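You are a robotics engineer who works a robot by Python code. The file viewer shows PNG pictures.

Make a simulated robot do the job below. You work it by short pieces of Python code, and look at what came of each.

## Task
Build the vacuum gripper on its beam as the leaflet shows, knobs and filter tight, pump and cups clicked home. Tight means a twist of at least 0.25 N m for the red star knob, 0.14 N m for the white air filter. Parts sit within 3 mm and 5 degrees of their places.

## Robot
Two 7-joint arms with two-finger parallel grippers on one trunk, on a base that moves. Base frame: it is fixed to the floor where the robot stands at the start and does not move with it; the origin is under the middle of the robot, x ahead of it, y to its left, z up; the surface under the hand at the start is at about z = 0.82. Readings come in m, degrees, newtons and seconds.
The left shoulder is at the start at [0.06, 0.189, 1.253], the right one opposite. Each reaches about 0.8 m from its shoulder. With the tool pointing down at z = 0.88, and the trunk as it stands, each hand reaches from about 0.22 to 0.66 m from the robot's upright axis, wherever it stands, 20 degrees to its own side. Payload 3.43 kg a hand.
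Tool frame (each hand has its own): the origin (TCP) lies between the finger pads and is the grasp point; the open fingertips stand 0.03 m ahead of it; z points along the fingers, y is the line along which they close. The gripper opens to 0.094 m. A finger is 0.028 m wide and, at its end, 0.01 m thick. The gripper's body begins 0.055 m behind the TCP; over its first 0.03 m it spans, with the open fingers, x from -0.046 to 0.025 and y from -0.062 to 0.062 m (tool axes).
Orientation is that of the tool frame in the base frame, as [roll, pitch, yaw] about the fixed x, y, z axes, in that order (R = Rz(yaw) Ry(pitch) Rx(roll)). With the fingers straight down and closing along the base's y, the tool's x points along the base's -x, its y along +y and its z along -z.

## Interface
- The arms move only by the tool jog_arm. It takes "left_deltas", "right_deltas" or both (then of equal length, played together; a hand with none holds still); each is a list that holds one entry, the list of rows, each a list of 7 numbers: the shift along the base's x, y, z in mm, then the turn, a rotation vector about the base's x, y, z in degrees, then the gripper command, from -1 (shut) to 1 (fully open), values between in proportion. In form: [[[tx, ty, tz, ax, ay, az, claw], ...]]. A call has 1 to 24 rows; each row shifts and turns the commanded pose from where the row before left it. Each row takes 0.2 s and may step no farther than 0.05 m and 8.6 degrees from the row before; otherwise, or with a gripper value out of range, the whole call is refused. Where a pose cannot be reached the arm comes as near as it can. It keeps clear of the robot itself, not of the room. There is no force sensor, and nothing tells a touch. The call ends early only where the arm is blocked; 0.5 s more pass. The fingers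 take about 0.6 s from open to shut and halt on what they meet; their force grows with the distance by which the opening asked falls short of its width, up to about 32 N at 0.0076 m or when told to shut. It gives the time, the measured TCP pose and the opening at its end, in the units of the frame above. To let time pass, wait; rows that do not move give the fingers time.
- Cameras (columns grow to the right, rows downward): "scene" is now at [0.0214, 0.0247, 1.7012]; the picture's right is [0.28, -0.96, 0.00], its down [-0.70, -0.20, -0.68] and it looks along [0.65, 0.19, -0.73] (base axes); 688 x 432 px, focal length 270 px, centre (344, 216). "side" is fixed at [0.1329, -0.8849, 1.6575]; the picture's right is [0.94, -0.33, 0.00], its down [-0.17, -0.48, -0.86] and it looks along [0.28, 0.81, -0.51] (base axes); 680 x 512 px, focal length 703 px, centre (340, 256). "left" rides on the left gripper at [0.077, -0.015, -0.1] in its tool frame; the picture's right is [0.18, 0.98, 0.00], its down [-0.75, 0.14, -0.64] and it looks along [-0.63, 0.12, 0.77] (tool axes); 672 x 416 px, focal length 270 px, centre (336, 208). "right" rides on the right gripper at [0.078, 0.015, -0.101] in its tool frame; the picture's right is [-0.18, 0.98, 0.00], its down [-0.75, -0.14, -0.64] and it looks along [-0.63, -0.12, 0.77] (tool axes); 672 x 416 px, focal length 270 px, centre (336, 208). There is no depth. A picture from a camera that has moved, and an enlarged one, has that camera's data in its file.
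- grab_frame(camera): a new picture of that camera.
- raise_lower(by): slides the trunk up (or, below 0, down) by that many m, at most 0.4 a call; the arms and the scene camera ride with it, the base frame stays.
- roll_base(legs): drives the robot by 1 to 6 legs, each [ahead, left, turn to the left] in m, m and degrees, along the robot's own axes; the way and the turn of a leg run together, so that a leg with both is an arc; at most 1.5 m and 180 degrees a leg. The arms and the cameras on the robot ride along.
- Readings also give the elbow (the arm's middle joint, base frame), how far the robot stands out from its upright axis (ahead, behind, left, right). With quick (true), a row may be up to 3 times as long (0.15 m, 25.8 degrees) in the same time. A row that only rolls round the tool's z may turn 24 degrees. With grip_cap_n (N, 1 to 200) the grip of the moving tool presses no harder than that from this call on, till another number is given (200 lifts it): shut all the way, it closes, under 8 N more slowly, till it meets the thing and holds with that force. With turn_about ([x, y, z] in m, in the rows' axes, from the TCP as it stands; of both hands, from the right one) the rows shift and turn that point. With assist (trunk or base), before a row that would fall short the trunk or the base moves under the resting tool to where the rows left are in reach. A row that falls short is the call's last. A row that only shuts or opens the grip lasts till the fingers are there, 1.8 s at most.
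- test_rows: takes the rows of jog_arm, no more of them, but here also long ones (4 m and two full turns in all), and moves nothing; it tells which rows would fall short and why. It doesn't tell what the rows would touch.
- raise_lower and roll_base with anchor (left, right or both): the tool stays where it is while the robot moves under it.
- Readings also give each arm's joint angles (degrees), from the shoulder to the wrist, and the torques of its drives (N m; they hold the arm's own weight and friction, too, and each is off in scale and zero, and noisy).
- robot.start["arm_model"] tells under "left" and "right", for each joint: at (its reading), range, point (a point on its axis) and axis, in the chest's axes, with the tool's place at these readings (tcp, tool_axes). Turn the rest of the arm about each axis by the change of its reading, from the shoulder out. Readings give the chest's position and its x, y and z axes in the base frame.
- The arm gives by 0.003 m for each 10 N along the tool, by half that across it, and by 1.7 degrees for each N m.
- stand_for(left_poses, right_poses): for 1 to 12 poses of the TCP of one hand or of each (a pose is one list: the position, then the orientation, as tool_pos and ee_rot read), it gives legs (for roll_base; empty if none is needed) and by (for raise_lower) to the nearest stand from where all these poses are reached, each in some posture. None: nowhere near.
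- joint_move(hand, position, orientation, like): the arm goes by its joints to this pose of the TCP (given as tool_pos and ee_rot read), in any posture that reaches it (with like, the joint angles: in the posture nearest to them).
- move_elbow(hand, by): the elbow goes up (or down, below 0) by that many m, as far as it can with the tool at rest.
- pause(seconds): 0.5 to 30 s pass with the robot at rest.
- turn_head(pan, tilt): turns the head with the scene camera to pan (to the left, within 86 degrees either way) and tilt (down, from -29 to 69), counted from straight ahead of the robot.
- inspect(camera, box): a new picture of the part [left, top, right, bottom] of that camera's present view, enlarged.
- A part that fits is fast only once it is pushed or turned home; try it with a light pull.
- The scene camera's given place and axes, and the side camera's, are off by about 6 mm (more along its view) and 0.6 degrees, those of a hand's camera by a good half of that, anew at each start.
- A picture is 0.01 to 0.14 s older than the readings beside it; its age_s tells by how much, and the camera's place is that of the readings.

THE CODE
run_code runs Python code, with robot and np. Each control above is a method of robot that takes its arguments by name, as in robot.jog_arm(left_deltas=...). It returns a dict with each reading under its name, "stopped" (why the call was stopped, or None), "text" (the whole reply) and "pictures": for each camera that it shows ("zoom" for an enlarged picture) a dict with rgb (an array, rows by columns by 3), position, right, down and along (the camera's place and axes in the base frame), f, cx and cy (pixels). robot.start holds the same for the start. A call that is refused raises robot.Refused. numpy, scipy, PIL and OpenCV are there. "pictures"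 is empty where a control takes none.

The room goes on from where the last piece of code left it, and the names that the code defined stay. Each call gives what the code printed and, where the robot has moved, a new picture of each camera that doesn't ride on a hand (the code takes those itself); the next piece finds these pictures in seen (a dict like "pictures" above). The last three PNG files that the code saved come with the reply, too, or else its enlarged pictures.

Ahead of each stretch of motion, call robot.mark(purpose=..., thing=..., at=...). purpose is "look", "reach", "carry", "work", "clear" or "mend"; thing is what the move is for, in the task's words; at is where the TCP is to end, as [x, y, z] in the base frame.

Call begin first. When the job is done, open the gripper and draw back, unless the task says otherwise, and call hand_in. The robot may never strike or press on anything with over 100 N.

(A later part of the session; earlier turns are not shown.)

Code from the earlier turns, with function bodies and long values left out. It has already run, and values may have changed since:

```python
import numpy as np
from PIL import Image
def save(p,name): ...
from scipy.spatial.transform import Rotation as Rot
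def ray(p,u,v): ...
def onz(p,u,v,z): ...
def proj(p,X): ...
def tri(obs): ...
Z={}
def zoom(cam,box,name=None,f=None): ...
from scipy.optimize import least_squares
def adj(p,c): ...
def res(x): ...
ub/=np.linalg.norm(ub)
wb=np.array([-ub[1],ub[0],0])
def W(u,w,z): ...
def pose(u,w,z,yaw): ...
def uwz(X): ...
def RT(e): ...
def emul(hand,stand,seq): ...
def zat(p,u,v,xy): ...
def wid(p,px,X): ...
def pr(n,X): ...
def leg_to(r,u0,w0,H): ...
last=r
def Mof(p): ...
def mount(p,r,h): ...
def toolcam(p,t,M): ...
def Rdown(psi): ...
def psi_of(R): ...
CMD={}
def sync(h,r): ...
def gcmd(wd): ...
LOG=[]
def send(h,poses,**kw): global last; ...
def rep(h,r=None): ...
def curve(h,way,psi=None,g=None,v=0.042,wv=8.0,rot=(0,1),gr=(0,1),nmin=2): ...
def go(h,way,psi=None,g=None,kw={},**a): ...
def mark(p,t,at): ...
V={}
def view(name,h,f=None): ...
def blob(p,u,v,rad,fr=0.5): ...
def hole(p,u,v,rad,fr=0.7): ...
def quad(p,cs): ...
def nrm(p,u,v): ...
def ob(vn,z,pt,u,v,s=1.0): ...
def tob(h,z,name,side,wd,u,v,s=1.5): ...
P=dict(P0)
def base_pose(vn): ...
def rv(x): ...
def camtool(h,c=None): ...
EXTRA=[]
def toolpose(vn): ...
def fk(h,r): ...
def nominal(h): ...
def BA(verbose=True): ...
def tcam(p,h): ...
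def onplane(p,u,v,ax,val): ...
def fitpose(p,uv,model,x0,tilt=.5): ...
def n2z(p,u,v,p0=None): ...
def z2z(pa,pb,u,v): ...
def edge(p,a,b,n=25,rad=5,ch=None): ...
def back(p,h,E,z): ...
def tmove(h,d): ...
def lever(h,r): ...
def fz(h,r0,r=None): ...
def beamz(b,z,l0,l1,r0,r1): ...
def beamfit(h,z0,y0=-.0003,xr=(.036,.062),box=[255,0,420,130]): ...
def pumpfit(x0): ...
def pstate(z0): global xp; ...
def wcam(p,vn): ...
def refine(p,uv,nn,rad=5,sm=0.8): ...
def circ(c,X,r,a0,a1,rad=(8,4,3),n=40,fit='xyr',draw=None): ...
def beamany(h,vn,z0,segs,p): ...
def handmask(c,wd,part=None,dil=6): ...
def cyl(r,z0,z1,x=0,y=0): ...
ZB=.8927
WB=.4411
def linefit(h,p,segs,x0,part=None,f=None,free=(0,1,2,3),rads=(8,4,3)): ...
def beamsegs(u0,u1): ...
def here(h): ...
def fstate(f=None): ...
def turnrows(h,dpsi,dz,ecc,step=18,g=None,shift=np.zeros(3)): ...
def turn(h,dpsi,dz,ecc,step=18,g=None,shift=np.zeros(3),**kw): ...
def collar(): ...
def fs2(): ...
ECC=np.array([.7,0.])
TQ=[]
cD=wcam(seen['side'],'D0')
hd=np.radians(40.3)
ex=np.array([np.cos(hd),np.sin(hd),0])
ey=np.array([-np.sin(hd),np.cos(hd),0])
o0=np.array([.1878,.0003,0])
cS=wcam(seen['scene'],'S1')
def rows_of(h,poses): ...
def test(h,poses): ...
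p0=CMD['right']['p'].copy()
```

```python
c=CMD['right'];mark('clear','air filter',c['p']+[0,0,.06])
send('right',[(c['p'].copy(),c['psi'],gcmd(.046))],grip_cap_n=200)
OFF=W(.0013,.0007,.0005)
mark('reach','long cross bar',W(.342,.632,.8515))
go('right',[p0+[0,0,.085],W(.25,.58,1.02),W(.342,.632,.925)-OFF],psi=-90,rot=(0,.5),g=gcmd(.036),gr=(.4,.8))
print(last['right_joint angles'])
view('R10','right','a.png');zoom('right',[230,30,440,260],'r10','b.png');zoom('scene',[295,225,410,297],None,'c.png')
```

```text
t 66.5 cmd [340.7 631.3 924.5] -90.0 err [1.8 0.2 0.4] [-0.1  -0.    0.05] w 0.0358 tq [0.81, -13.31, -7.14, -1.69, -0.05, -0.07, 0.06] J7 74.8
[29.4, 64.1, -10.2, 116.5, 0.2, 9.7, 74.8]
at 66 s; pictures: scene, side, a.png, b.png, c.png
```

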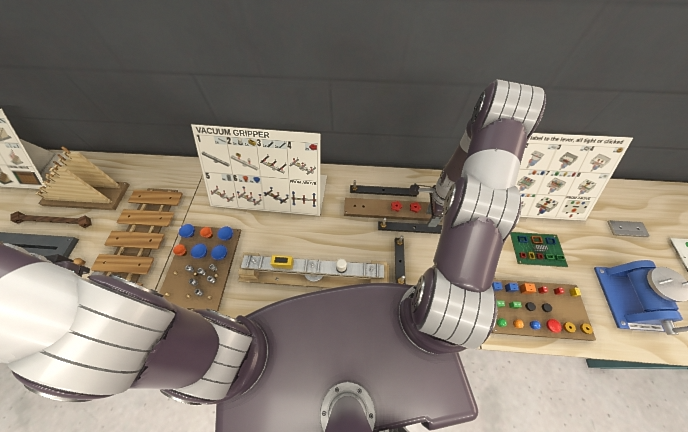

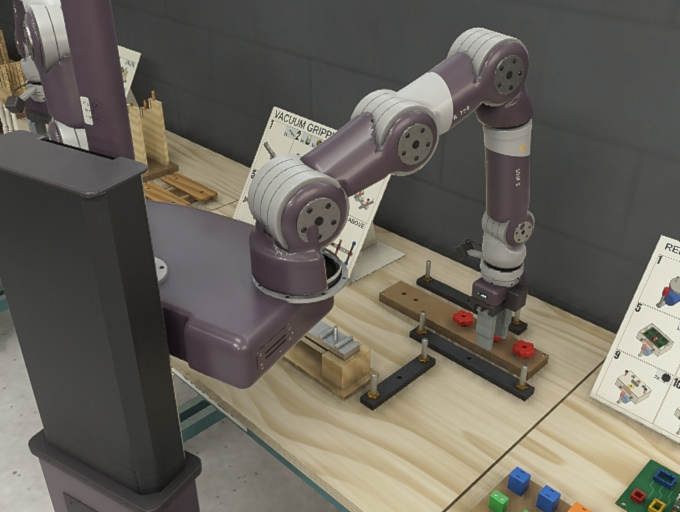

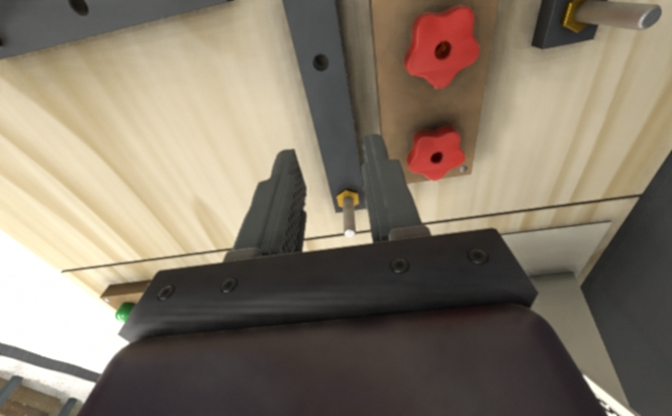

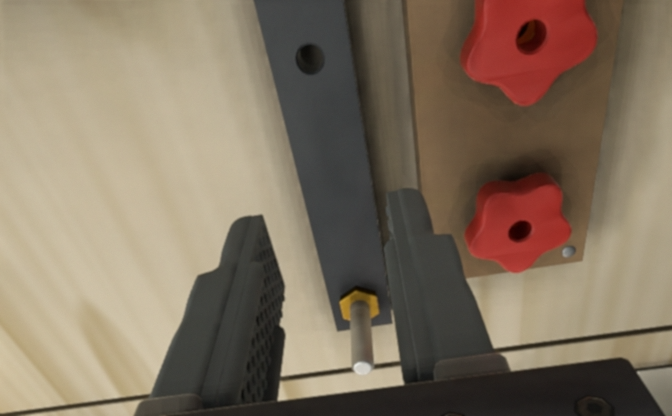

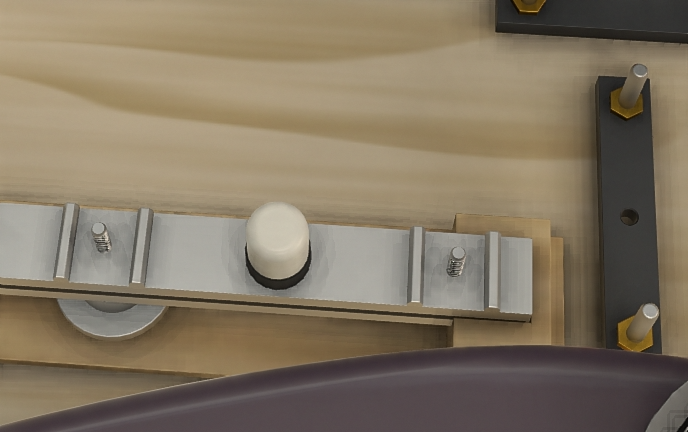

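```python
kk=zoom('right',[385,0,500,185],'r10k','a.png');bb=zoom('right',[280,20,392,110],'r10b','b.png')
for k,u,v in[('barA_hole',310.5,58.5),('A_pin2',362.5,367.5),('k2',531.5,37),('k3',520,230.5)]: ob('R10','r10',k,u,v,1.0)
EXTRA.append(lambda d:(d['k2'][2]-d['k3'][2])/.0003)
BA();tp,R=toolpose('R10');pr('tp',tp)
for k in('barA_hole','k1','k2','k3'): pr(k,P[k]);print(R.T@(P[k]-tp)*1000)
zb=(R.T@(P['barA_hole']-tp))[2]
p=Z['r10']
for s in[((256,8),(331,295)),((346,8),(384,255))]:
    E=back(p,'right',edge(p,*s,rad=4),zb);k=np.polyfit(E[:,0],E[:,1],1);print(np.degrees(k[0]),k[1]*1000)
E=back(p,'right',edge(p,(405,8),(417,175),rad=4),zb-.006);print('tray',E[:,1].mean())
```

```text
right [ 0.73  1.33 -2.32] [-0.12  0.13  0.  ] +- [0.47 0.29 0.9 ] [0.07 0.1  0.07]
left [ 6.79  0.28 -5.25] [ 0.34 -0.13  0.32] +- [1.68 1.45 2.  ] [0.16 0.21 0.12]
rms 0.4 big [] tool max 2.0 ex 0.6
{'D0': [0.0, 0.2, -0.0], 'L0': [-0.3, -0.3, -0.4], 'L1': [0.1, 0.1, 0.8], 'R0': [-0.4, 0.7, 1.4], 'R1': [0.7, 0.1, -0.4], 'R10': [0.1, 0.7, 0.3], 'R2': [0.3, -0.3, -0.8], 'R3': [-0.1, -0.2, -0.1], 'R4': [0.5, -0.6, -0.3], 'R6': [-0.3, -0.3, 0.5], 'R8': [-0.5, 0.2, -0.6], 'S0': [-0.1, -0.2, 0.0], 'S1': [-0.0, 0.0, 0.0]}
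tp [342.4 632.7 925. ]
barA_hole [302.2 631.9 831.6]
[40.234  -0.6744 93.3895]
k1 [235.3 702.2 857.2]
[106.9493  69.6633  67.6566]
k2 [303.9 702.  857.3]
[38.3998 69.3885 67.5857]
k3 [372.  702.  857.2]
[-29.7163  69.3452  67.6268]
-0.21086093287737243 -15.572796617283963
-0.6715940499793998 14.572621902470262
tray 0.033569851398451894
at 66 s; pictures: a.png, b.png
```

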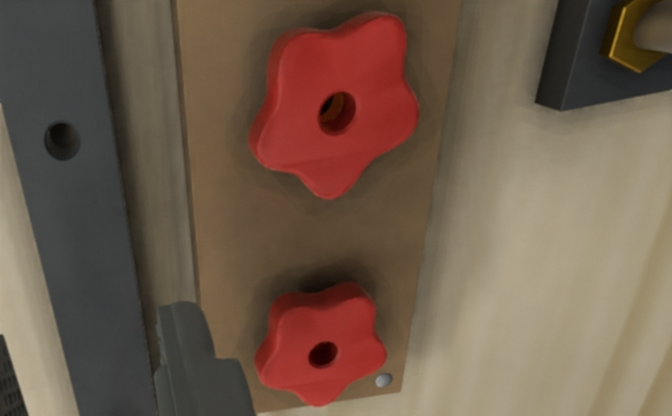

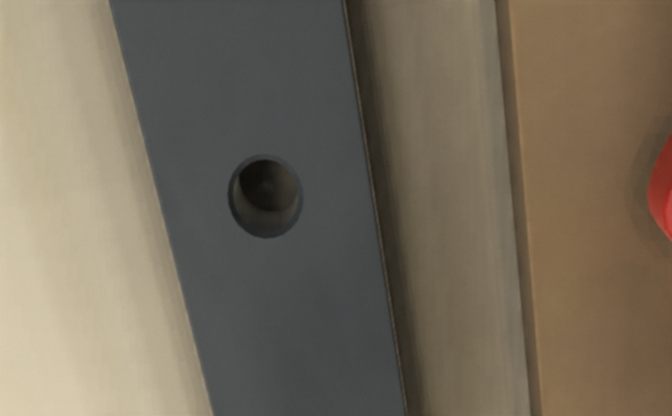

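```python
p=Z['r10b']
for s in[((112,8),(210,408)),((344,8),(402,408))]:
    E=back(p,'right',edge(p,*s,rad=3),zb);k=np.polyfit(E[:,0],E[:,1],1);print(np.degrees(k[0]),np.polyval(k,.04)*1000)
print(circ(tcam(p,'right'),[.0402,-.0007,zb],.0047,0,360,(6,3)))
cw=wcam(Z['r10k'],'R10');X=onz(cw,564,110,.8316);print('B bottom',zat(cw,535,101,X))
c2=wcam(Z['d2'],'D0');X=onz(c2,480,479,.8316);print('S bottom',zat(c2,480,507,X));X=onz(c2,422,443,.8316);print(zat(c2,422,468,X))
```

```text
-0.18184590157649042 -15.78384028139736
0.5281832190817234 14.00196957777289
(array([ 0.0396, -0.0009,  0.0934]), np.float64(0.005048913770774135), 0.0845546629728816)
B bottom 0.8168828147370407
S bottom 0.8177266894458832
0.8191311478787036
at 66 s; pictures: none, as the robot has not moved
```

```python
tgt=tmove('right',[-.4,-.9,0])+[0,0,-.075]
go('right',[tgt+[0,0,.05],tgt],g=gcmd(.039),gr=(0,.3),v=.022)
send('right',[(tgt,-90,-1)]);rep('right')
view('R11','right');zoom('right',[240,20,440,260],'r11','c.png')
sL=P['studL']
mark('carry','long cross bar',W(-.2139,.481,ZB+.0325))
top=W(-.2139,.481,.966)-OFF
ps=curve('right',[tgt+[0,0,.12],W(.2,.58,1.01),W(-.12,.50,1.01),top+[0,0,.03],top],psi=0,rot=(.2,.88));test('right',ps)
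```

```text
t 68.3 cmd [341.1 630.4 849.5] -90.0 err [ 1.6 -0.2  0.8] [0.3  0.1  0.15] w 0.0391 tq [-0.15, -14.07, -7.0, -1.04, 0.04, -0.08, 0.11] J7 72.0
t 69.4 cmd [341.1 630.4 849.5] -90 err [ 1.  -0.1  1. ] [0.2  0.   0.15] w 0.0297 tq [0.11, -14.41, -7.24, -1.48, -0.12, -0.24, 0.27] J7 73.0
23 every row is in reach
at 69 s; pictures: scene, side, c.png
```

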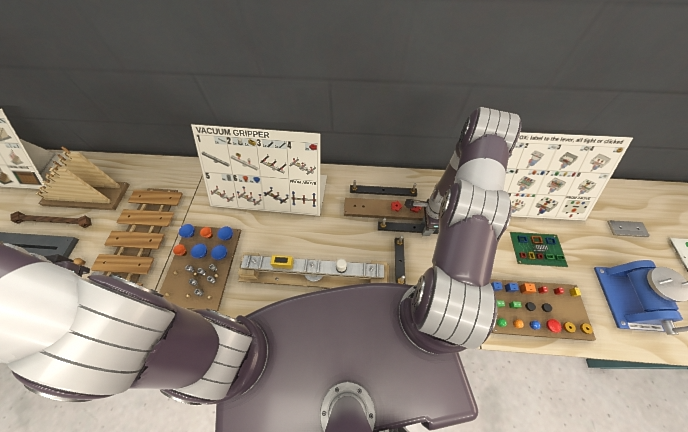

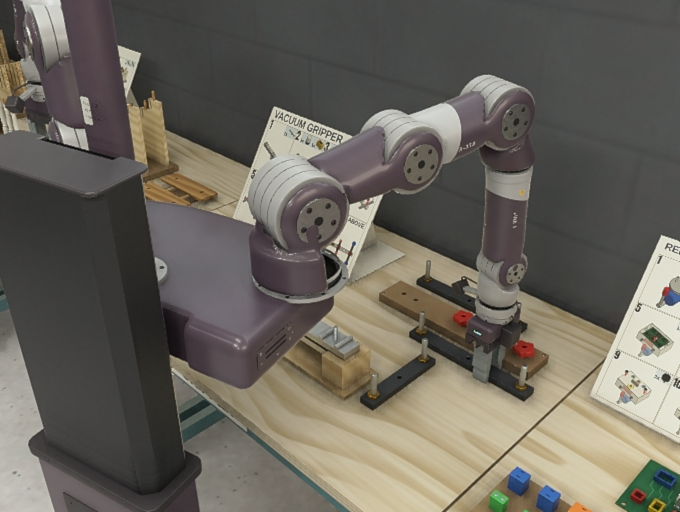

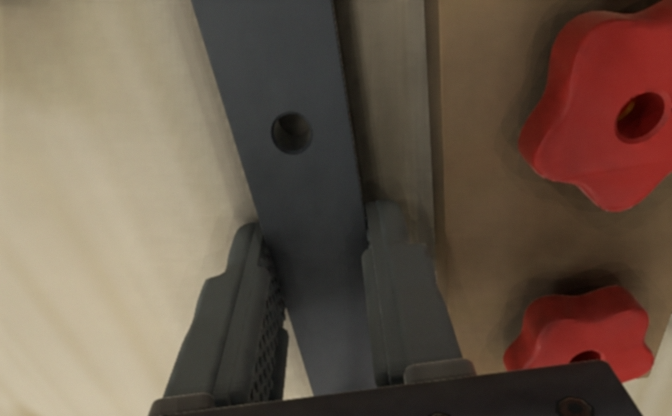

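```python
def boxpts(x,y,z,st=.006):
    g=[np.linspace(a,b,max(2,int((b-a)/st)+1)) for a,b in(x,y,z)];G=np.stack(np.meshgrid(*g,indexing='ij'),-1)
    m=np.zeros(G.shape[:3],bool);m[[0,-1]]=1;m[:,[0,-1]]=1;m[:,:,[0,-1]]=1;return G[m]
def handpts(h,wd):
    s=1 if h=='right' else -1;L=[boxpts((-.046,.026),(-.062,.062),(-.085,-.055),.012),boxpts((-.06,.04),(-.055,.055),(-.14,-.085),.015),boxpts((.06,.105),(s*.015-.022,s*.015+.022),(-.135,-.085),.012)]
    for k in(-1,1):
        for y,z in(((0,.0105),(.002,.03)),((-.002,.0155),(-.055,.002))):
            B=boxpts((-.014,.014),(wd/2+y[0],wd/2+y[1]),z,.004);B[:,1]*=k;L.append(B)
    return np.concatenate(L)
OB={}  # name: ('c',u,w,r,z0,z1) or ('b',u0,u1,w0,w1,z0,z1)
OB.update(table=('b',-1,1,.24,.92,.7,.8176),wall=('b',-1,1,.915,1.2,.7,2),beam=('b',-.256,.187,.421,.461,.82,ZB),pump=('b',-.1542,-.0942,.426,.456,ZB,.929),filt=('c',.0562,.4411,.017,ZB,.938),tray=('b',.045,.404,.665,.736,.81,.8371),
 sL=('c',-.2139,.441,.004,ZB,.9202),sM=('c',-.034,.441,.004,ZB,.9202),sR=('c',.146,.4413,.004,ZB,.9202),k1=('c',.2353,.702,.021,.837,.8573),k2=('c',.3039,.702,.021,.837,.8573),k3=('c',.372,.702,.021,.837,.8573),
 S1=('c',.247,.568,.005,.83,.879),S2=('c',.2475,.432,.005,.83,.879),B1=('c',.079,.787,.005,.83,.879),B2=('c',.302,.787,.005,.83,.879),barS=('b',.232,.262,.414,.586,.81,.8316),barB=('b',.061,.321,.772,.802,.81,.8316),relay=('b',.50,.9,.70,.9,.81,1.1))
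for i,(w_,z_) in enumerate([(.66,.86),(.682,.90),(.705,.94),(.728,.98),(.75,1.02),(.775,1.085)]): OB['leaf%d'%i]=('b',-.46,-.035,w_,.86,.81,z_)
def sdist(Q,o):
    if o[0]=='c': d=np.stack([np.hypot(Q[:,0]-o[1],Q[:,1]-o[2])-o[3],np.maximum(o[4]-Q[:,2],Q[:,2]-o[5])],1)
    else: d=np.stack([np.maximum(o[1+2*i]-Q[:,i],Q[:,i]-o[2+2*i]) for i in range(3)],1)
    return (np.linalg.norm(np.maximum(d,0),axis=1)+np.minimum(d.max(1),0)).min()
BM=np.array([ub,wb,[0,0,1]])
def clear(h,poses,part=None,wd=None,skip=(0,0),show=5):
    c=CMD[h];seq=[(c['p'],c['psi'],c['g'])]+list(poses);best={}
    for i in range(skip[0],len(seq)-1-skip[1]):
        for t in(.25,.5,.75,1):
            p=seq[i][0]*(1-t)+seq[i+1][0]*t+OFF;ps=seq[i][1]*(1-t)+seq[i+1][1]*t;g=seq[i][2]*(1-t)+seq[i+1][2]*t
            X=handpts(h,wd or (g+1)*.047);X=X if part is None else np.r_[X,part];Q=(Rdown(ps).apply(X)+p)@BM.T
            for k,o in OB.items():
                d=sdist(Q,o)
                if d<best.get(k,(9,))[0]: best[k]=(d,i)
    print('clear',[(k,round(v[0]*1000,1),v[1]) for k,v in sorted(best.items(),key=lambda kv:kv[1])[:show]]);return best
def barpts(Lh,pin): return np.concatenate([boxpts((.04-Lh,.04+Lh),(-.015,.015),(.0185,.0325))]+[boxpts((.04+s*pin-.005,.04+s*pin+.005),(-.005,.005),(-.03,.0185)) for s in(-1,1)])
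top=W(-.2139+.022,.481,.961)-OFF
way=[tgt+[0,0,.13],W(.22,.58,1.01),W(-.10,.49,1.005),top+W(.005,0,.03),top]
ps=curve('right',way,psi=0,rot=(.2,.88));b=clear('right',ps,barpts(.13,.112),.03,skip=(2,0),show=8)
```

```text
clear [('tray', np.float64(8.8), 2), ('sL', np.float64(9.1), 22), ('pump', np.float64(16.5), 22), ('table', np.float64(19.1), 2), ('k3', np.float64(24.7), 2), ('k2', np.float64(28.0), 2), ('barS', np.float64(30.4), 2), ('k1', np.float64(35.1), 2)]
at 69 s; pictures: none, as the robot has not moved
```

```python
def run(h,ps,**kw):
    for i in range(0,len(ps),24):
        r=send(h,ps[i:i+24],**kw)
        if r['stopped']: break
    rep(h);return r
run('right',ps)
view('R12','right','a.png');zoom('right',[265,15,420,130],'r12','b.png');zoom('left',[0,20,170,170],'l12','c.png')
```

```text
t 75.0 cmd [-193.2  480.3  960.5] 0.0 err [1.7 1.1 1.1] [0.2  0.3  0.45] w 0.0297 tq [0.3, -17.2, -10.02, -4.43, 0.1, -0.02, 0.06] J7 64.3
at 75 s; pictures: scene, side, a.png, b.png, c.png
```

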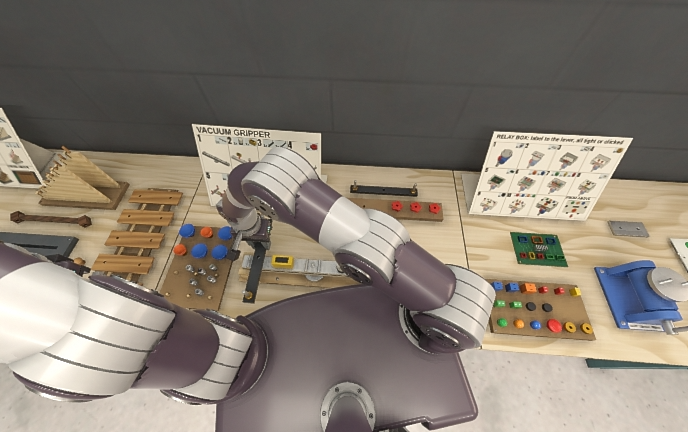

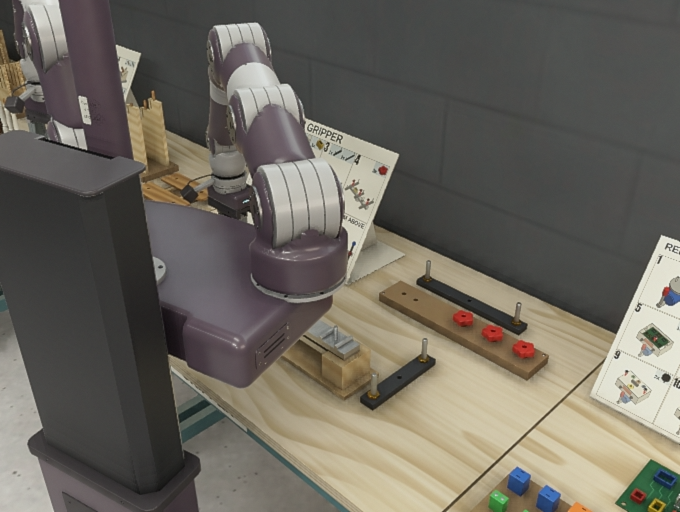

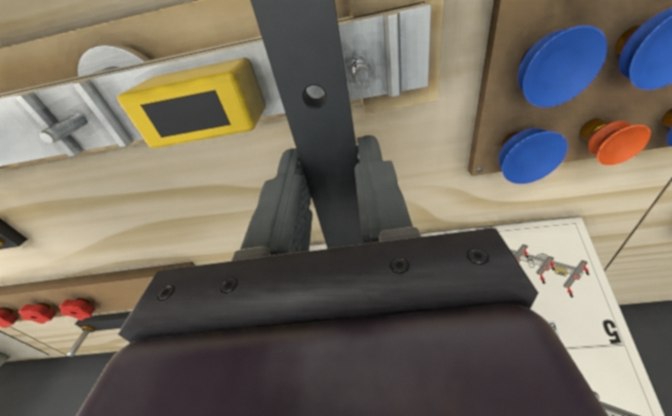

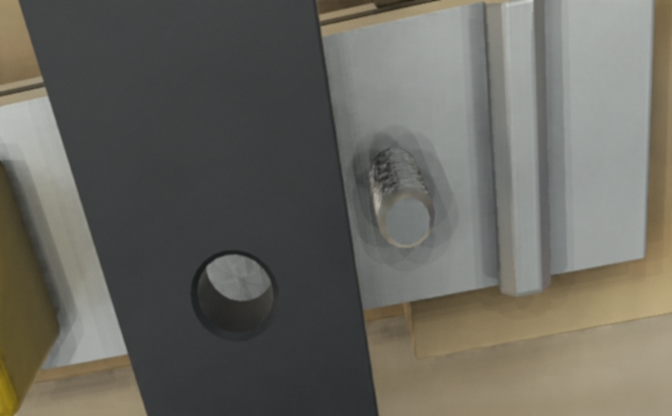

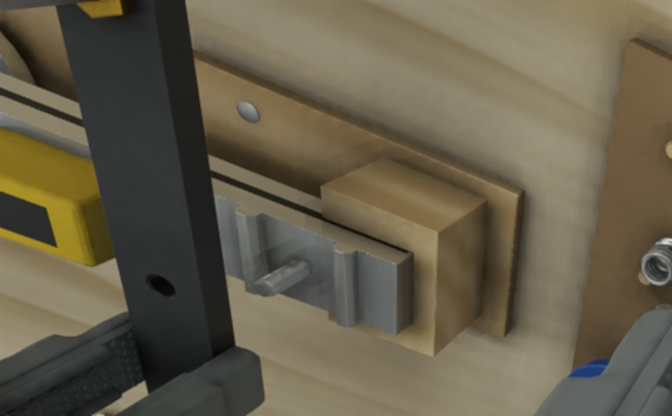

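```python
def barfit(p,z0=.0185,x0=.04,xr=(.022,.062),h='right',im=None):
    c=tcam(p,h);z=z0;k=[0,0]
    H,Wd=p['rgb'].shape[:2];out=[]
    for it in range(2):
        Es=[]
        for s in(-1,1):
            X=np.array([[x,np.polyval(k,x)+s*.015,z] for x in np.linspace(*xr,40)]);uv=proj(c,X);ok=(uv[:,1]>6)&(uv[:,1]<H-6);uv=uv[ok]
            Es.append(back(p,h,edge(p,uv[0],uv[-1],rad=5 if it==0 else 3),z))
        ks=[np.polyfit(E[:,0],E[:,1],1) for E in Es];k=np.mean(ks,0)
    wd=[(np.polyval(ks[1],x)-np.polyval(ks[0],x))*1000 for x in(.025,.06)]
    Hc=circ(c,[x0,np.polyval(k,x0),z],.0047,0,360,(9,4,3),draw=im)
    print('bar yaw %.2f y %.2f widths'%(np.degrees(k[0]),np.polyval(k,x0)*1000),np.round(wd,2),'hole',np.round(Hc[0]*1000,2),round(Hc[1]*1000,2),round(Hc[2],2));return Hc[0],np.degrees(k[0])
im=Z['r12']['rgb'].copy()
Hc,byaw=barfit(Z['r12'],im=im);barfit(Z['r11'])
lab=zoom('right',[110,50,290,160],'r12l')
q=quad(lab,[n2z(lab,*c) for c in[(215,90),(230,124),(161,137),(141,104)]]);q=quad(lab,q);print(q)
for k,c in zip(('mln','mlf','mrf','mrn'),q): ob('R12','r12l',k,*c,.7)
for k,(du,dw) in zip(('mln','mlf','mrf','mrn'),[(-1,-1),(-1,1),(1,1),(1,-1)]):
    P[k]=W(-.1242+du*.02,.4411+dw*.009,ZB+.0363)
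    for ax,val in((ub,du*.02),(wb,dw*.009),(np.array([0,0,1.]),.0363)): EXTRA.append(lambda d,k=k,ax=ax,val=val:((d[k]-(d['h1']+d['h2'])/2)@ax-val)/.0003)
ob('R12','r12','studL',408,221,1.0)
m=zoom('right',[10,90,122,159],'r12m','b.png')
Image.fromarray(im).save('a.png')
```

```text
bar yaw -0.02 y 0.00 widths [29.72 29.73] hole [41.31 -0.23 18.5 ] 5.1 0.07
bar yaw -0.05 y 0.03 widths [29.71 29.76] hole [41.47 -0.12 18.5 ] 5.2 0.06
[[394.0407 149.983 ]
 [453.3217 282.9395]
 [190.943  331.4825]
 [111.1592 207.0999]]
at 75 s; pictures: b.png, a.png
```

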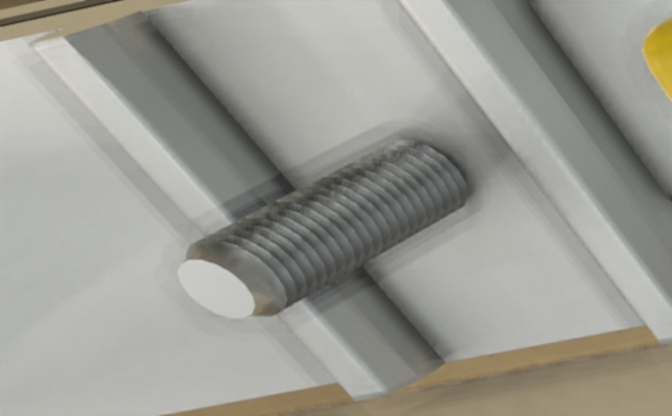

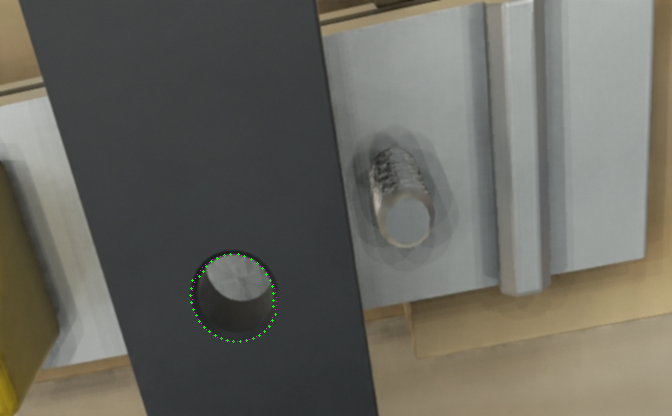

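```python
ob('R12','r12m','studM',216.5,289,1.5)
BA();tp,R=toolpose('R12');pr('tp',tp);print('axis',uwz(R[:,2]),'psi',psi_of(Rot.from_matrix(R)))
S=R.T@(P['studL']-tp);print('stud',S*1000);c=tcam(Z['r12'],'right')
print('direct',onplane(c,408,221,2,S[2])*1000)
Hc=onplane(c,235,295.5,2,.019);print('hole',Hc*1000)
for k in('studL','studM','studR','h1','h2'): pr(k,P[k])
d=P['studR']-P['studL'];print('beam yaw',np.degrees(np.arctan2(d@wb,d@ub)))
```

```text
right [ 0.75  1.34 -2.33] [-0.13  0.12  0.01] +- [0.43 0.26 0.87] [0.07 0.1  0.06]
left [ 6.96  0.62 -5.27] [ 0.35 -0.15  0.33] +- [1.62 1.36 1.96] [0.16 0.21 0.11]
rms 0.39 big [] tool max 2.0 ex 0.6
{'D0': [0.0, 0.2, 0.0], 'L0': [-0.3, -0.4, -0.3], 'L1': [0.1, 0.1, 0.7], 'R0': [-0.4, 0.8, 1.4], 'R1': [0.7, 0.1, -0.3], 'R10': [0.1, 0.7, 0.3], 'R12': [0.2, -0.4, -0.1], 'R2': [0.2, -0.2, -0.9], 'R3': [-0.1, -0.1, -0.1], 'R4': [0.3, -0.5, -0.3], 'R6': [-0.2, -0.3, 0.5], 'R8': [-0.5, 0.2, -0.6], 'S0': [-0.1, -0.2, 0.1], 'S1': [-0.0, 0.0, 0.0]}
tp [-191.6  481.5  961.3]
axis [-0.0058  0.003  -1.    ] psi 0.41282838190068105
stud [40.3995 22.546  41.0287]
direct [40.406  22.5448 41.0287]
hole [41.6246 -0.0939 19.    ]
studL [-214.1  441.   920.3]
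studM [-34.1 441.2 920.4]
studR [146.  441.6 920.3]
h1 [-140.1  441.1  892.7]
h2 [-108.1  441.2  892.7]
beam yaw 0.09158380978249768
at 75 s; pictures: none, as the robot has not moved
```

```python
def place_shift(h,R,S,Hc,dpsi):
    """world shift that puts tool point Hc over S after a turn dpsi"""
    d=R@S-rv([0,0,np.radians(dpsi)])@R@Hc;d[2]=0;return d
Hb=Hc+[0,0,.014];d=place_shift('right',R,S,Hb,-.3);pA=CMD['right']['p']+d
go('right',[pA,pA-[0,0,.004],pA-[0,0,.013]],psi=-.3,rot=(0,.6),v=.009);rfree=last
zoom('right',[265,15,420,130],'r13','a.png')
```

```text
t 76.3 cmd [-215.7  481.4  947.5] -0.3 err [1.4 0.9 1.5] [-0.1   0.    0.15] w 0.0297 tq [-0.01, -17.89, -10.18, -4.16, 0.15, -0.07, 0.06] J7 65.4
at 76 s; pictures: scene, side, a.png
```

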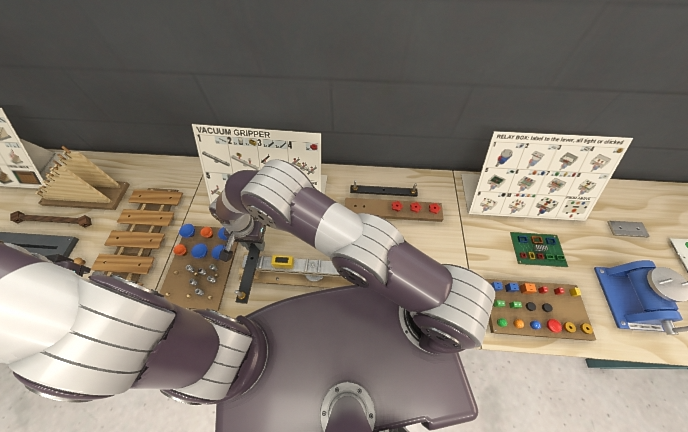

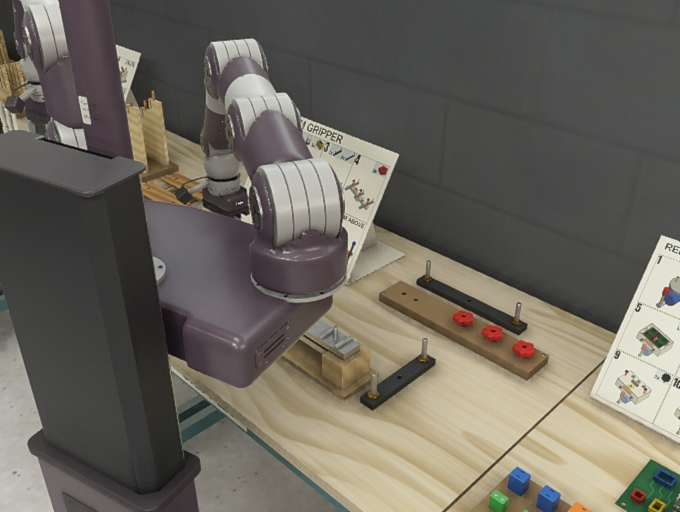

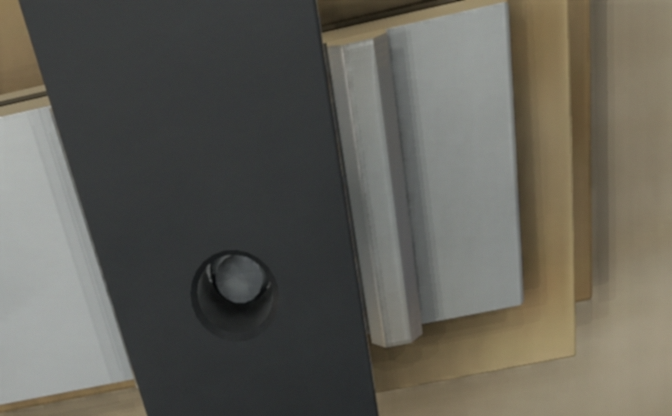

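```python
go('right',[pA-[0,0,.0362]],v=.008);print(fz('right',rfree))
p=zoom('right',[265,15,420,130],'r14','a.png');zoom('left',[0,20,170,170],None,'c.png')
def labelpose(h,guess):
    """tool pose (u,w,z,psi) from the pump's label"""
    c0=tcam(robot.grab_frame(camera=h)['pictures'][h],h);R0=RT(last[h+'_ee_rot']).as_matrix();X=np.array([P[k] for k in('mln','mlf','mrf','mrn')]);t0=W(*guess[:3])
    uv=proj(c0,(X-t0)@R0);lo=uv.min(0)-14;hi=uv.max(0)+14;p=zoom(h,[max(0,lo[0]),max(0,lo[1]),min(672,hi[0]),min(416,hi[1])]);c=tcam(p,h);uv=proj(c,(X-t0)@R0)
    for i in range(4): uv=quad(p,uv)
    s=least_squares(lambda x:np.r_[(proj(c,(X-x[:3])@(rv(x[3:])@R0))-uv).ravel()/.4,np.degrees(x[3:])/.07],np.r_[t0,0,0,0],x_scale=.001)
    return s.x[:3],rv(s.x[3:])@R0,np.abs(s.fun).max()
t_,R_,e=labelpose('right',here('right'));pr('tp',t_);print(e,'bar bottom over beam',(t_[2]-.033-ZB)*1000)
```

```text
t 77.4 cmd [-215.7  481.4  924.3] -0.3 err [2.  1.1 1.9] [-0.2   0.1   0.15] w 0.0297 tq [0.23, -16.92, -9.73, -3.42, 0.17, 0.12, 0.04] J7 65.3
[1.9 1.3 3.9]
tp [-211.3  483.7  923.2]
26.922868817316825 bar bottom over beam -2.518250063821892
at 77 s; pictures: scene, side, a.png, c.png
```

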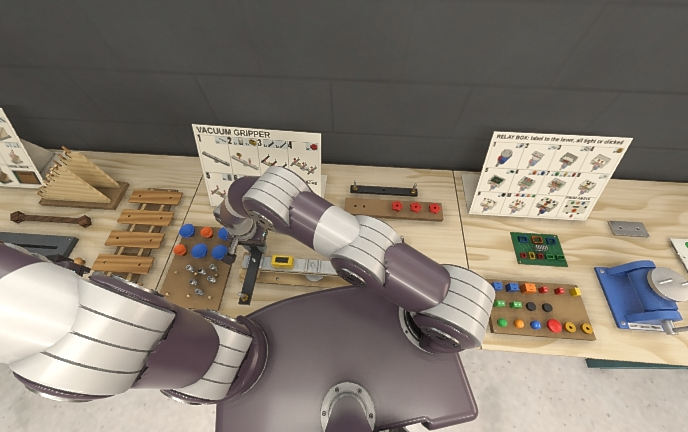

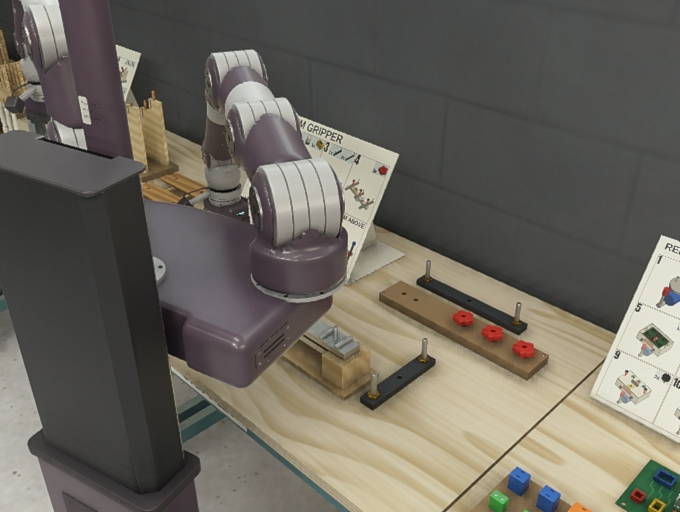

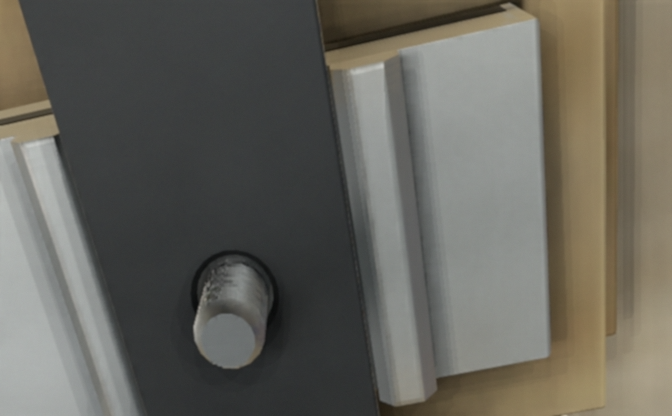

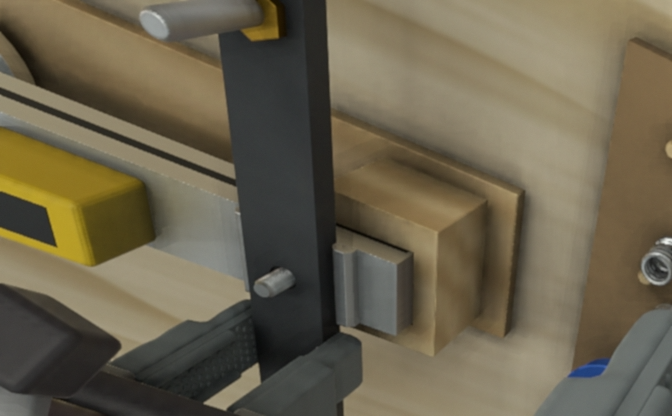

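```python
c=tcam(Z['r14'],'right');print(onplane(c,229,340,0,Hc[0])*1000)
x,n,q=linefit('right',Z['r14'],beamsegs(-.254,-.239)+[((-.2555,WB-.018,ZB),(-.2555,WB+.018,ZB))],here('right'),None,None,free=(0,1,2));print(x,n,q,(x[2]-.033-ZB)*1000)
OB.update(barL=('b',-.229,-.199,.311,.571,ZB,ZB+.014),L1=('c',-.214,.329,.005,ZB,.955),L2=('c',-.214,.553,.005,ZB,.955))
c=CMD['right'];p0=c['p'].copy();OFF=W(.0014,.0006,.0008)
way=[p0+[0,0,.10],W(0,.56,1.03),W(.2,.76,.99),W(.231,.7868,.925)-OFF]
g0=c['g'];c['g']=gcmd(.044);ps=curve('right',way,psi=-90,rot=(.15,.9));c['g']=g0
clear('right',ps,wd=.044,skip=(1,0),show=8);test('right',ps)
```

```text
[41.6246  0.159   3.7934]
[-0.2133  0.4822  0.9257 -0.3   ] 43 0.8043478260869565 0.009225479134733483
clear [('barL', np.float64(6.8), 1), ('beam', np.float64(12.1), 1), ('pump', np.float64(25.4), 1), ('sL', np.float64(30.4), 2), ('L2', np.float64(38.2), 1), ('k1', np.float64(49.0), 20), ('B2', np.float64(58.3), 20), ('tray', np.float64(60.7), 20)]
21 every row is in reach
at 77 s; pictures: scene, side
```

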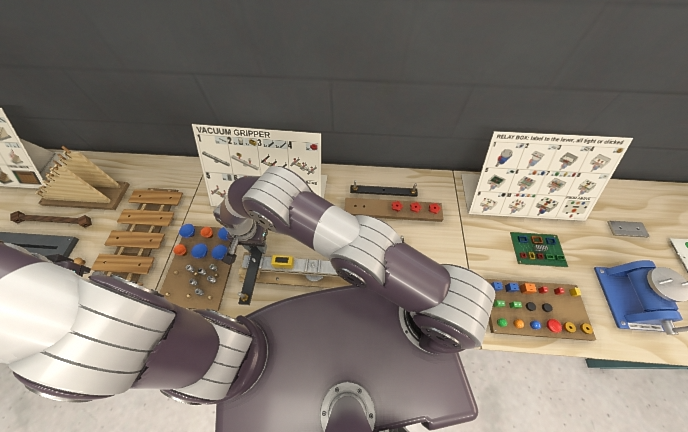

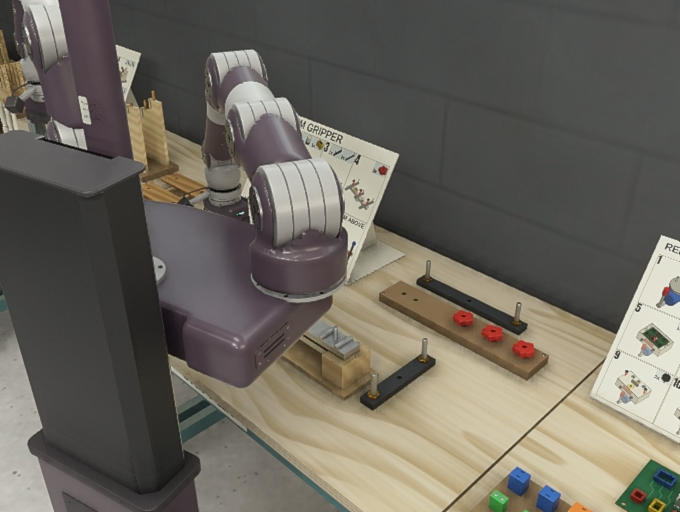

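```python
mark('clear','long cross bar',p0+[0,0,.06])
send('right',[(p0+[0,0,.0005],c['psi'],gcmd(.044))])
mark('reach','short cross bar',W(.2472,.540,.850))
way=[p0+[0,0,.075],W(-.0,.53,1.0),W(.23,.54,.98),W(.2472,.540,.925)-OFF]
ps=curve('right',way,psi=0.2);clear('right',ps,wd=.044,skip=(1,0),show=6)
run('right',ps)
view('R15','right','a.png');zoom('right',[265,15,420,130],'r15','b.png');zoom('scene',[215,215,345,315],None,'c.png')
```

```text
clear [('barL', np.float64(6.2), 1), ('beam', np.float64(13.2), 1), ('pump', np.float64(22.1), 3), ('S1', np.float64(26.4), 17), ('sL', np.float64(29.1), 2), ('L2', np.float64(39.4), 1)]
t 81.9 cmd [245.8 539.4 924.2] 0.2 err [3.5 0.  0.8] [-0.4   0.2   0.15] w 0.0437 tq [-0.2, -11.05, -5.65, 0.39, 0.07, -0.11, 0.07] J7 0.2
at 82 s; pictures: scene, side, a.png, b.png, c.png
```

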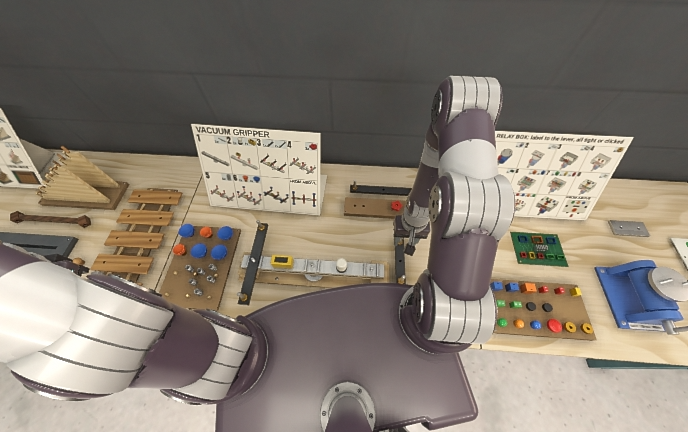

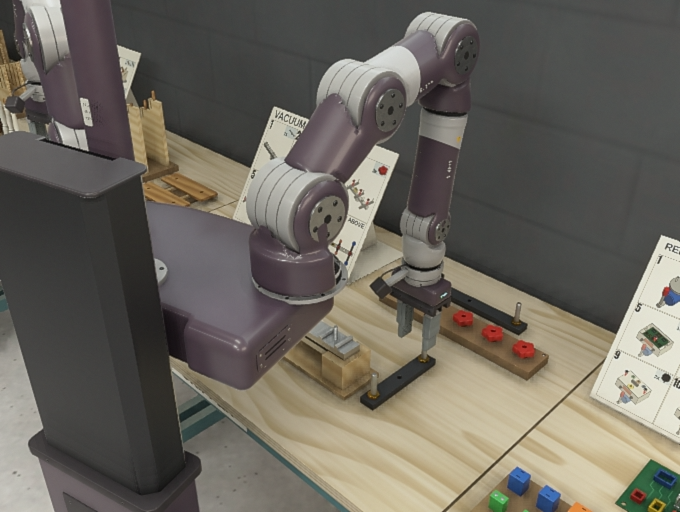

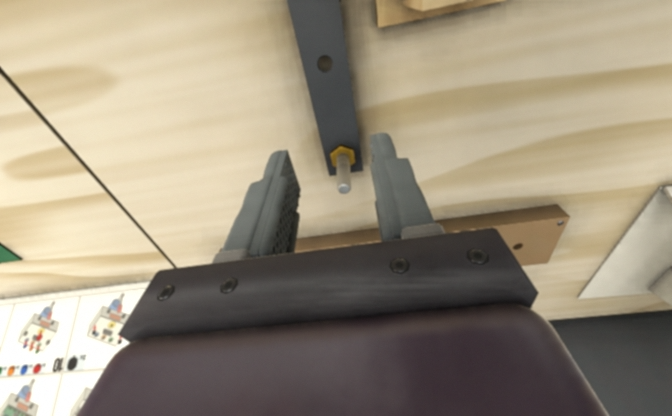

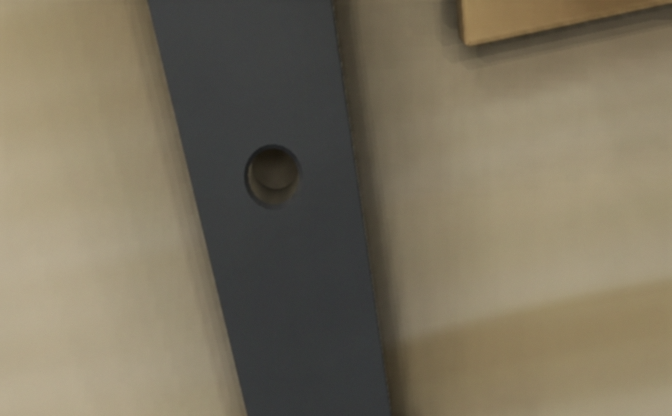

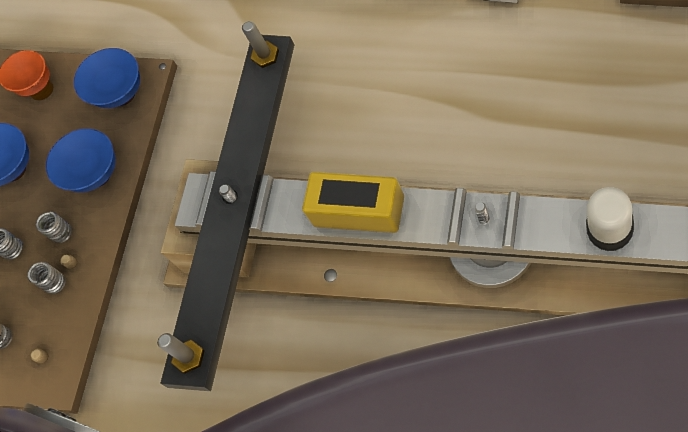

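```python
ob('R15','r15','barS_hole',273.5,176.5,1.0);ob('R15',V['R15']['pic'],'S_pin1',344.5,188,.6)
BA(False);tp,R=toolpose('R15');pr('tp',tp);S=R.T@(P['barS_hole']-tp);print(S*1000)
Hc,byaw=barfit(Z['r15'],z0=S[2],x0=S[0],xr=(.005,.07))
if abs(Hc[0]-S[0])<.001 and abs(byaw)<1:
    d=R@S-R@[.04,0,.019];tgt=CMD['right']['p']+d;ps_=CMD['right']['psi']-byaw
    go('right',[tgt+[0,0,.05],tgt],psi=ps_,rot=(0,.4),v=.022)
    send('right',[(tgt,ps_,-1)]);rep('right')
    for k in('S1','S2','barS'): OB.pop(k)
    mark('carry','short cross bar',W(-.034,.481,ZB+.033))
    top=W(-.0341+.022,.4812,.961)-OFF
    way=[tgt+[0,0,.14],W(.13,.50,1.005),top+W(.005,0,.04),top]
    ps=curve('right',way,psi=-.2);b=clear('right',ps,barpts(.086,.068),.03,skip=(2,0),show=8)
```

```text
tp [249.3 539.3 924.6]
[38.8366  1.8961 93.3839]
bar yaw -0.21 y 0.13 widths [29.97 30.5 ] hole [38.63  1.85 93.38] 5.34 0.02
t 83.3 cmd [243.7 540.1 849.8] 0.4 err [ 3.9 -0.   0.8] [-0.2  -0.    0.04] w 0.0437 tq [0.2, -11.97, -5.34, 0.95, -0.01, -0.13, 0.1] J7 -0.1
t 84.3 cmd [243.7 540.1 849.8] 0.4 err [3.7 0.3 1.2] [0.2  0.   0.24] w 0.0295 tq [0.2, -11.59, -5.63, 0.67, 0.03, -0.03, 0.09] J7 -0.6
clear [('sM', np.float64(8.7), 12), ('filt', np.float64(24.2), 10), ('table', np.float64(33.4), 2), ('beam', np.float64(35.8), 12), ('sR', np.float64(47.9), 6), ('pump', np.float64(57.7), 12), ('tray', np.float64(79.8), 2), ('k1', np.float64(94.7), 2)]
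at 84 s; pictures: scene, side
```

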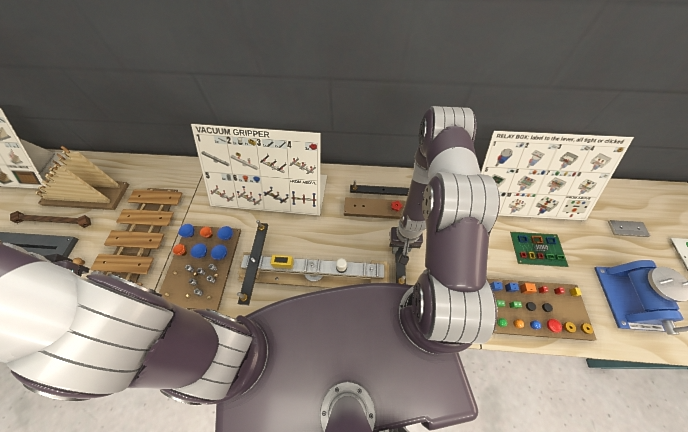

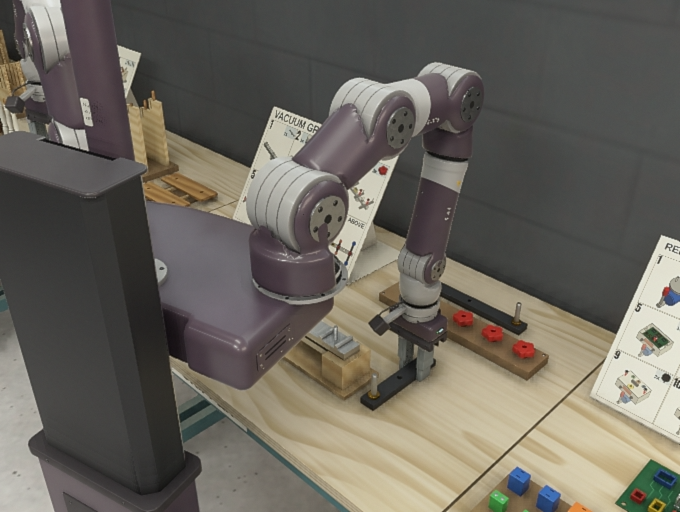

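```python
run('right',ps)
view('R16','right','a.png');zoom('right',[265,15,420,130],'r16','b.png');zoom('right',[400,0,600,130],'r16l','c.png')
```

```text
t 87.4 cmd [-13.5 480.6 960.2] -0.2 err [3.3 1.  1. ] [0.1  0.2  0.45] w 0.0295 tq [0.56, -11.84, -7.48, -1.29, 0.1, -0.12, 0.04] J7 50.8
at 87 s; pictures: scene, side, a.png, b.png, c.png
```

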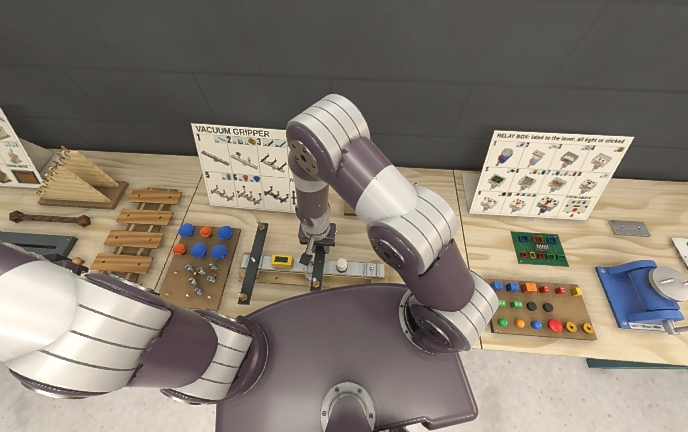

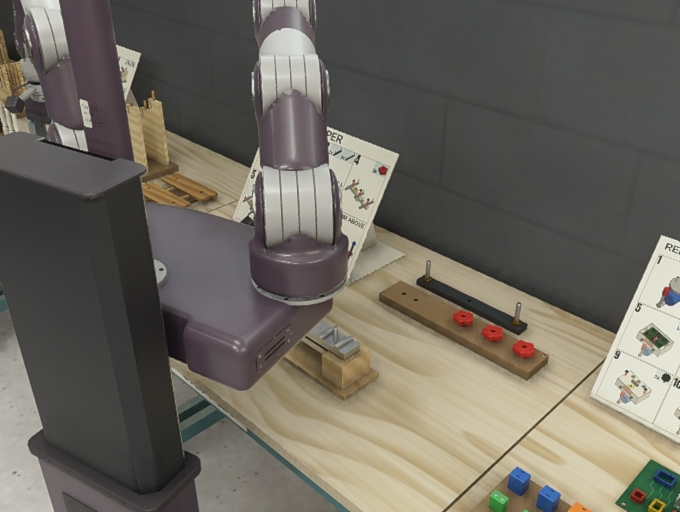

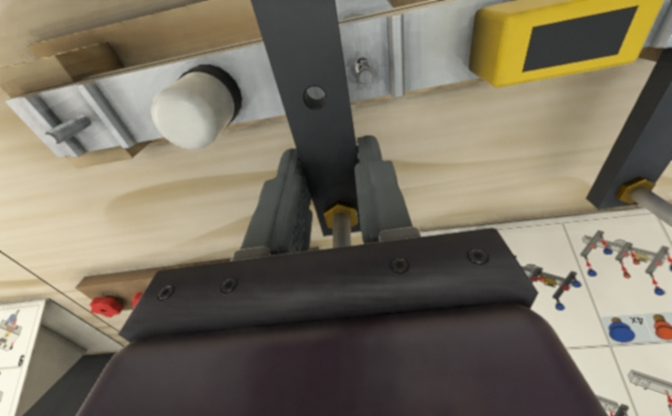

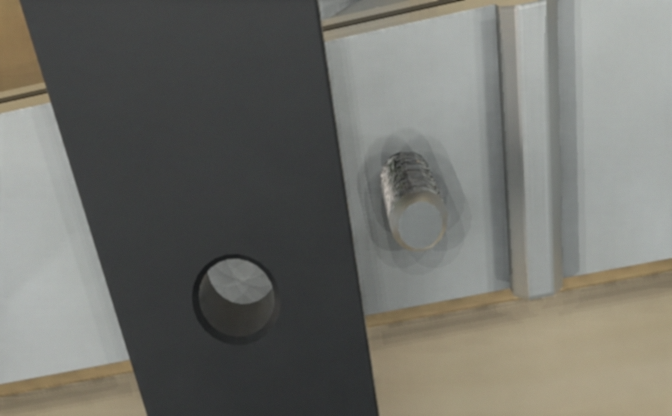

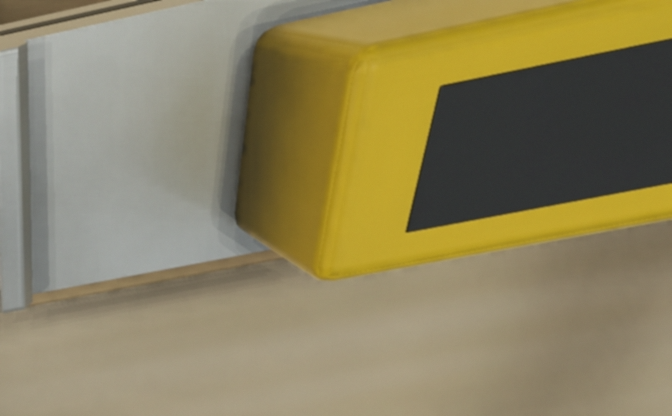

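```python
ob('R16','r16','studM',420,225,1.0);ob('R16','r16l','mrn',440.5,85.5,1.0);ob('R16','r16l','mrf',406.5,232.5,1.0);ob('R16',V['R16']['pic'],'studR',53,137,.7)
BA(False);tp,R=toolpose('R16');pr('tp',tp);psn=psi_of(Rot.from_matrix(R));print('axis',uwz(R[:,2]),'psi',psn)
S=R.T@(P['studM']-tp);c=tcam(Z['r16'],'right');S=onplane(c,420,225,2,S[2]);print('stud',S*1000)
barfit(Z['r16'],z0=.019);Hc=onplane(c,236.5,299.5,2,.019);print('hole',Hc*1000)
dps=.09-psn;d=place_shift('right',R,S,Hc+[0,0,.014],dps);pA=CMD['right']['p']+d;dzA=tp[2]-ZB-.033;print(uwz(d),dzA)
mark('carry','short cross bar',W(-.034,.482,ZB+.033))
go('right',[pA,pA-[0,0,.004],pA-[0,0,.013]],psi=CMD['right']['psi']+dps,rot=(0,.6),v=.009);rfree=last
zoom('right',[265,15,420,130],None,'a.png')
```

```text
tp [ -9.8 481.1 961.1]
axis [-0.001   0.0012 -1.    ] psi 0.24439244330028487
stud [39.6035 24.1204 40.9891]
bar yaw 0.16 y 0.03 widths [29.88 29.93] hole [40.75 -0.27 19.  ] 5.1 0.07
hole [41.1349  0.0076 19.    ]
[-0.024   0.0014  0.    ] 0.035438950367256444
t 88.8 cmd [-37.5 482.  947.2] -0.4 err [2.2 0.6 1. ] [0.1 0.1 0.6] w 0.0295 tq [-0.08, -13.09, -7.47, -1.57, 0.09, -0.11, 0.07] J7 53.3
at 89 s; pictures: scene, side, a.png
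```

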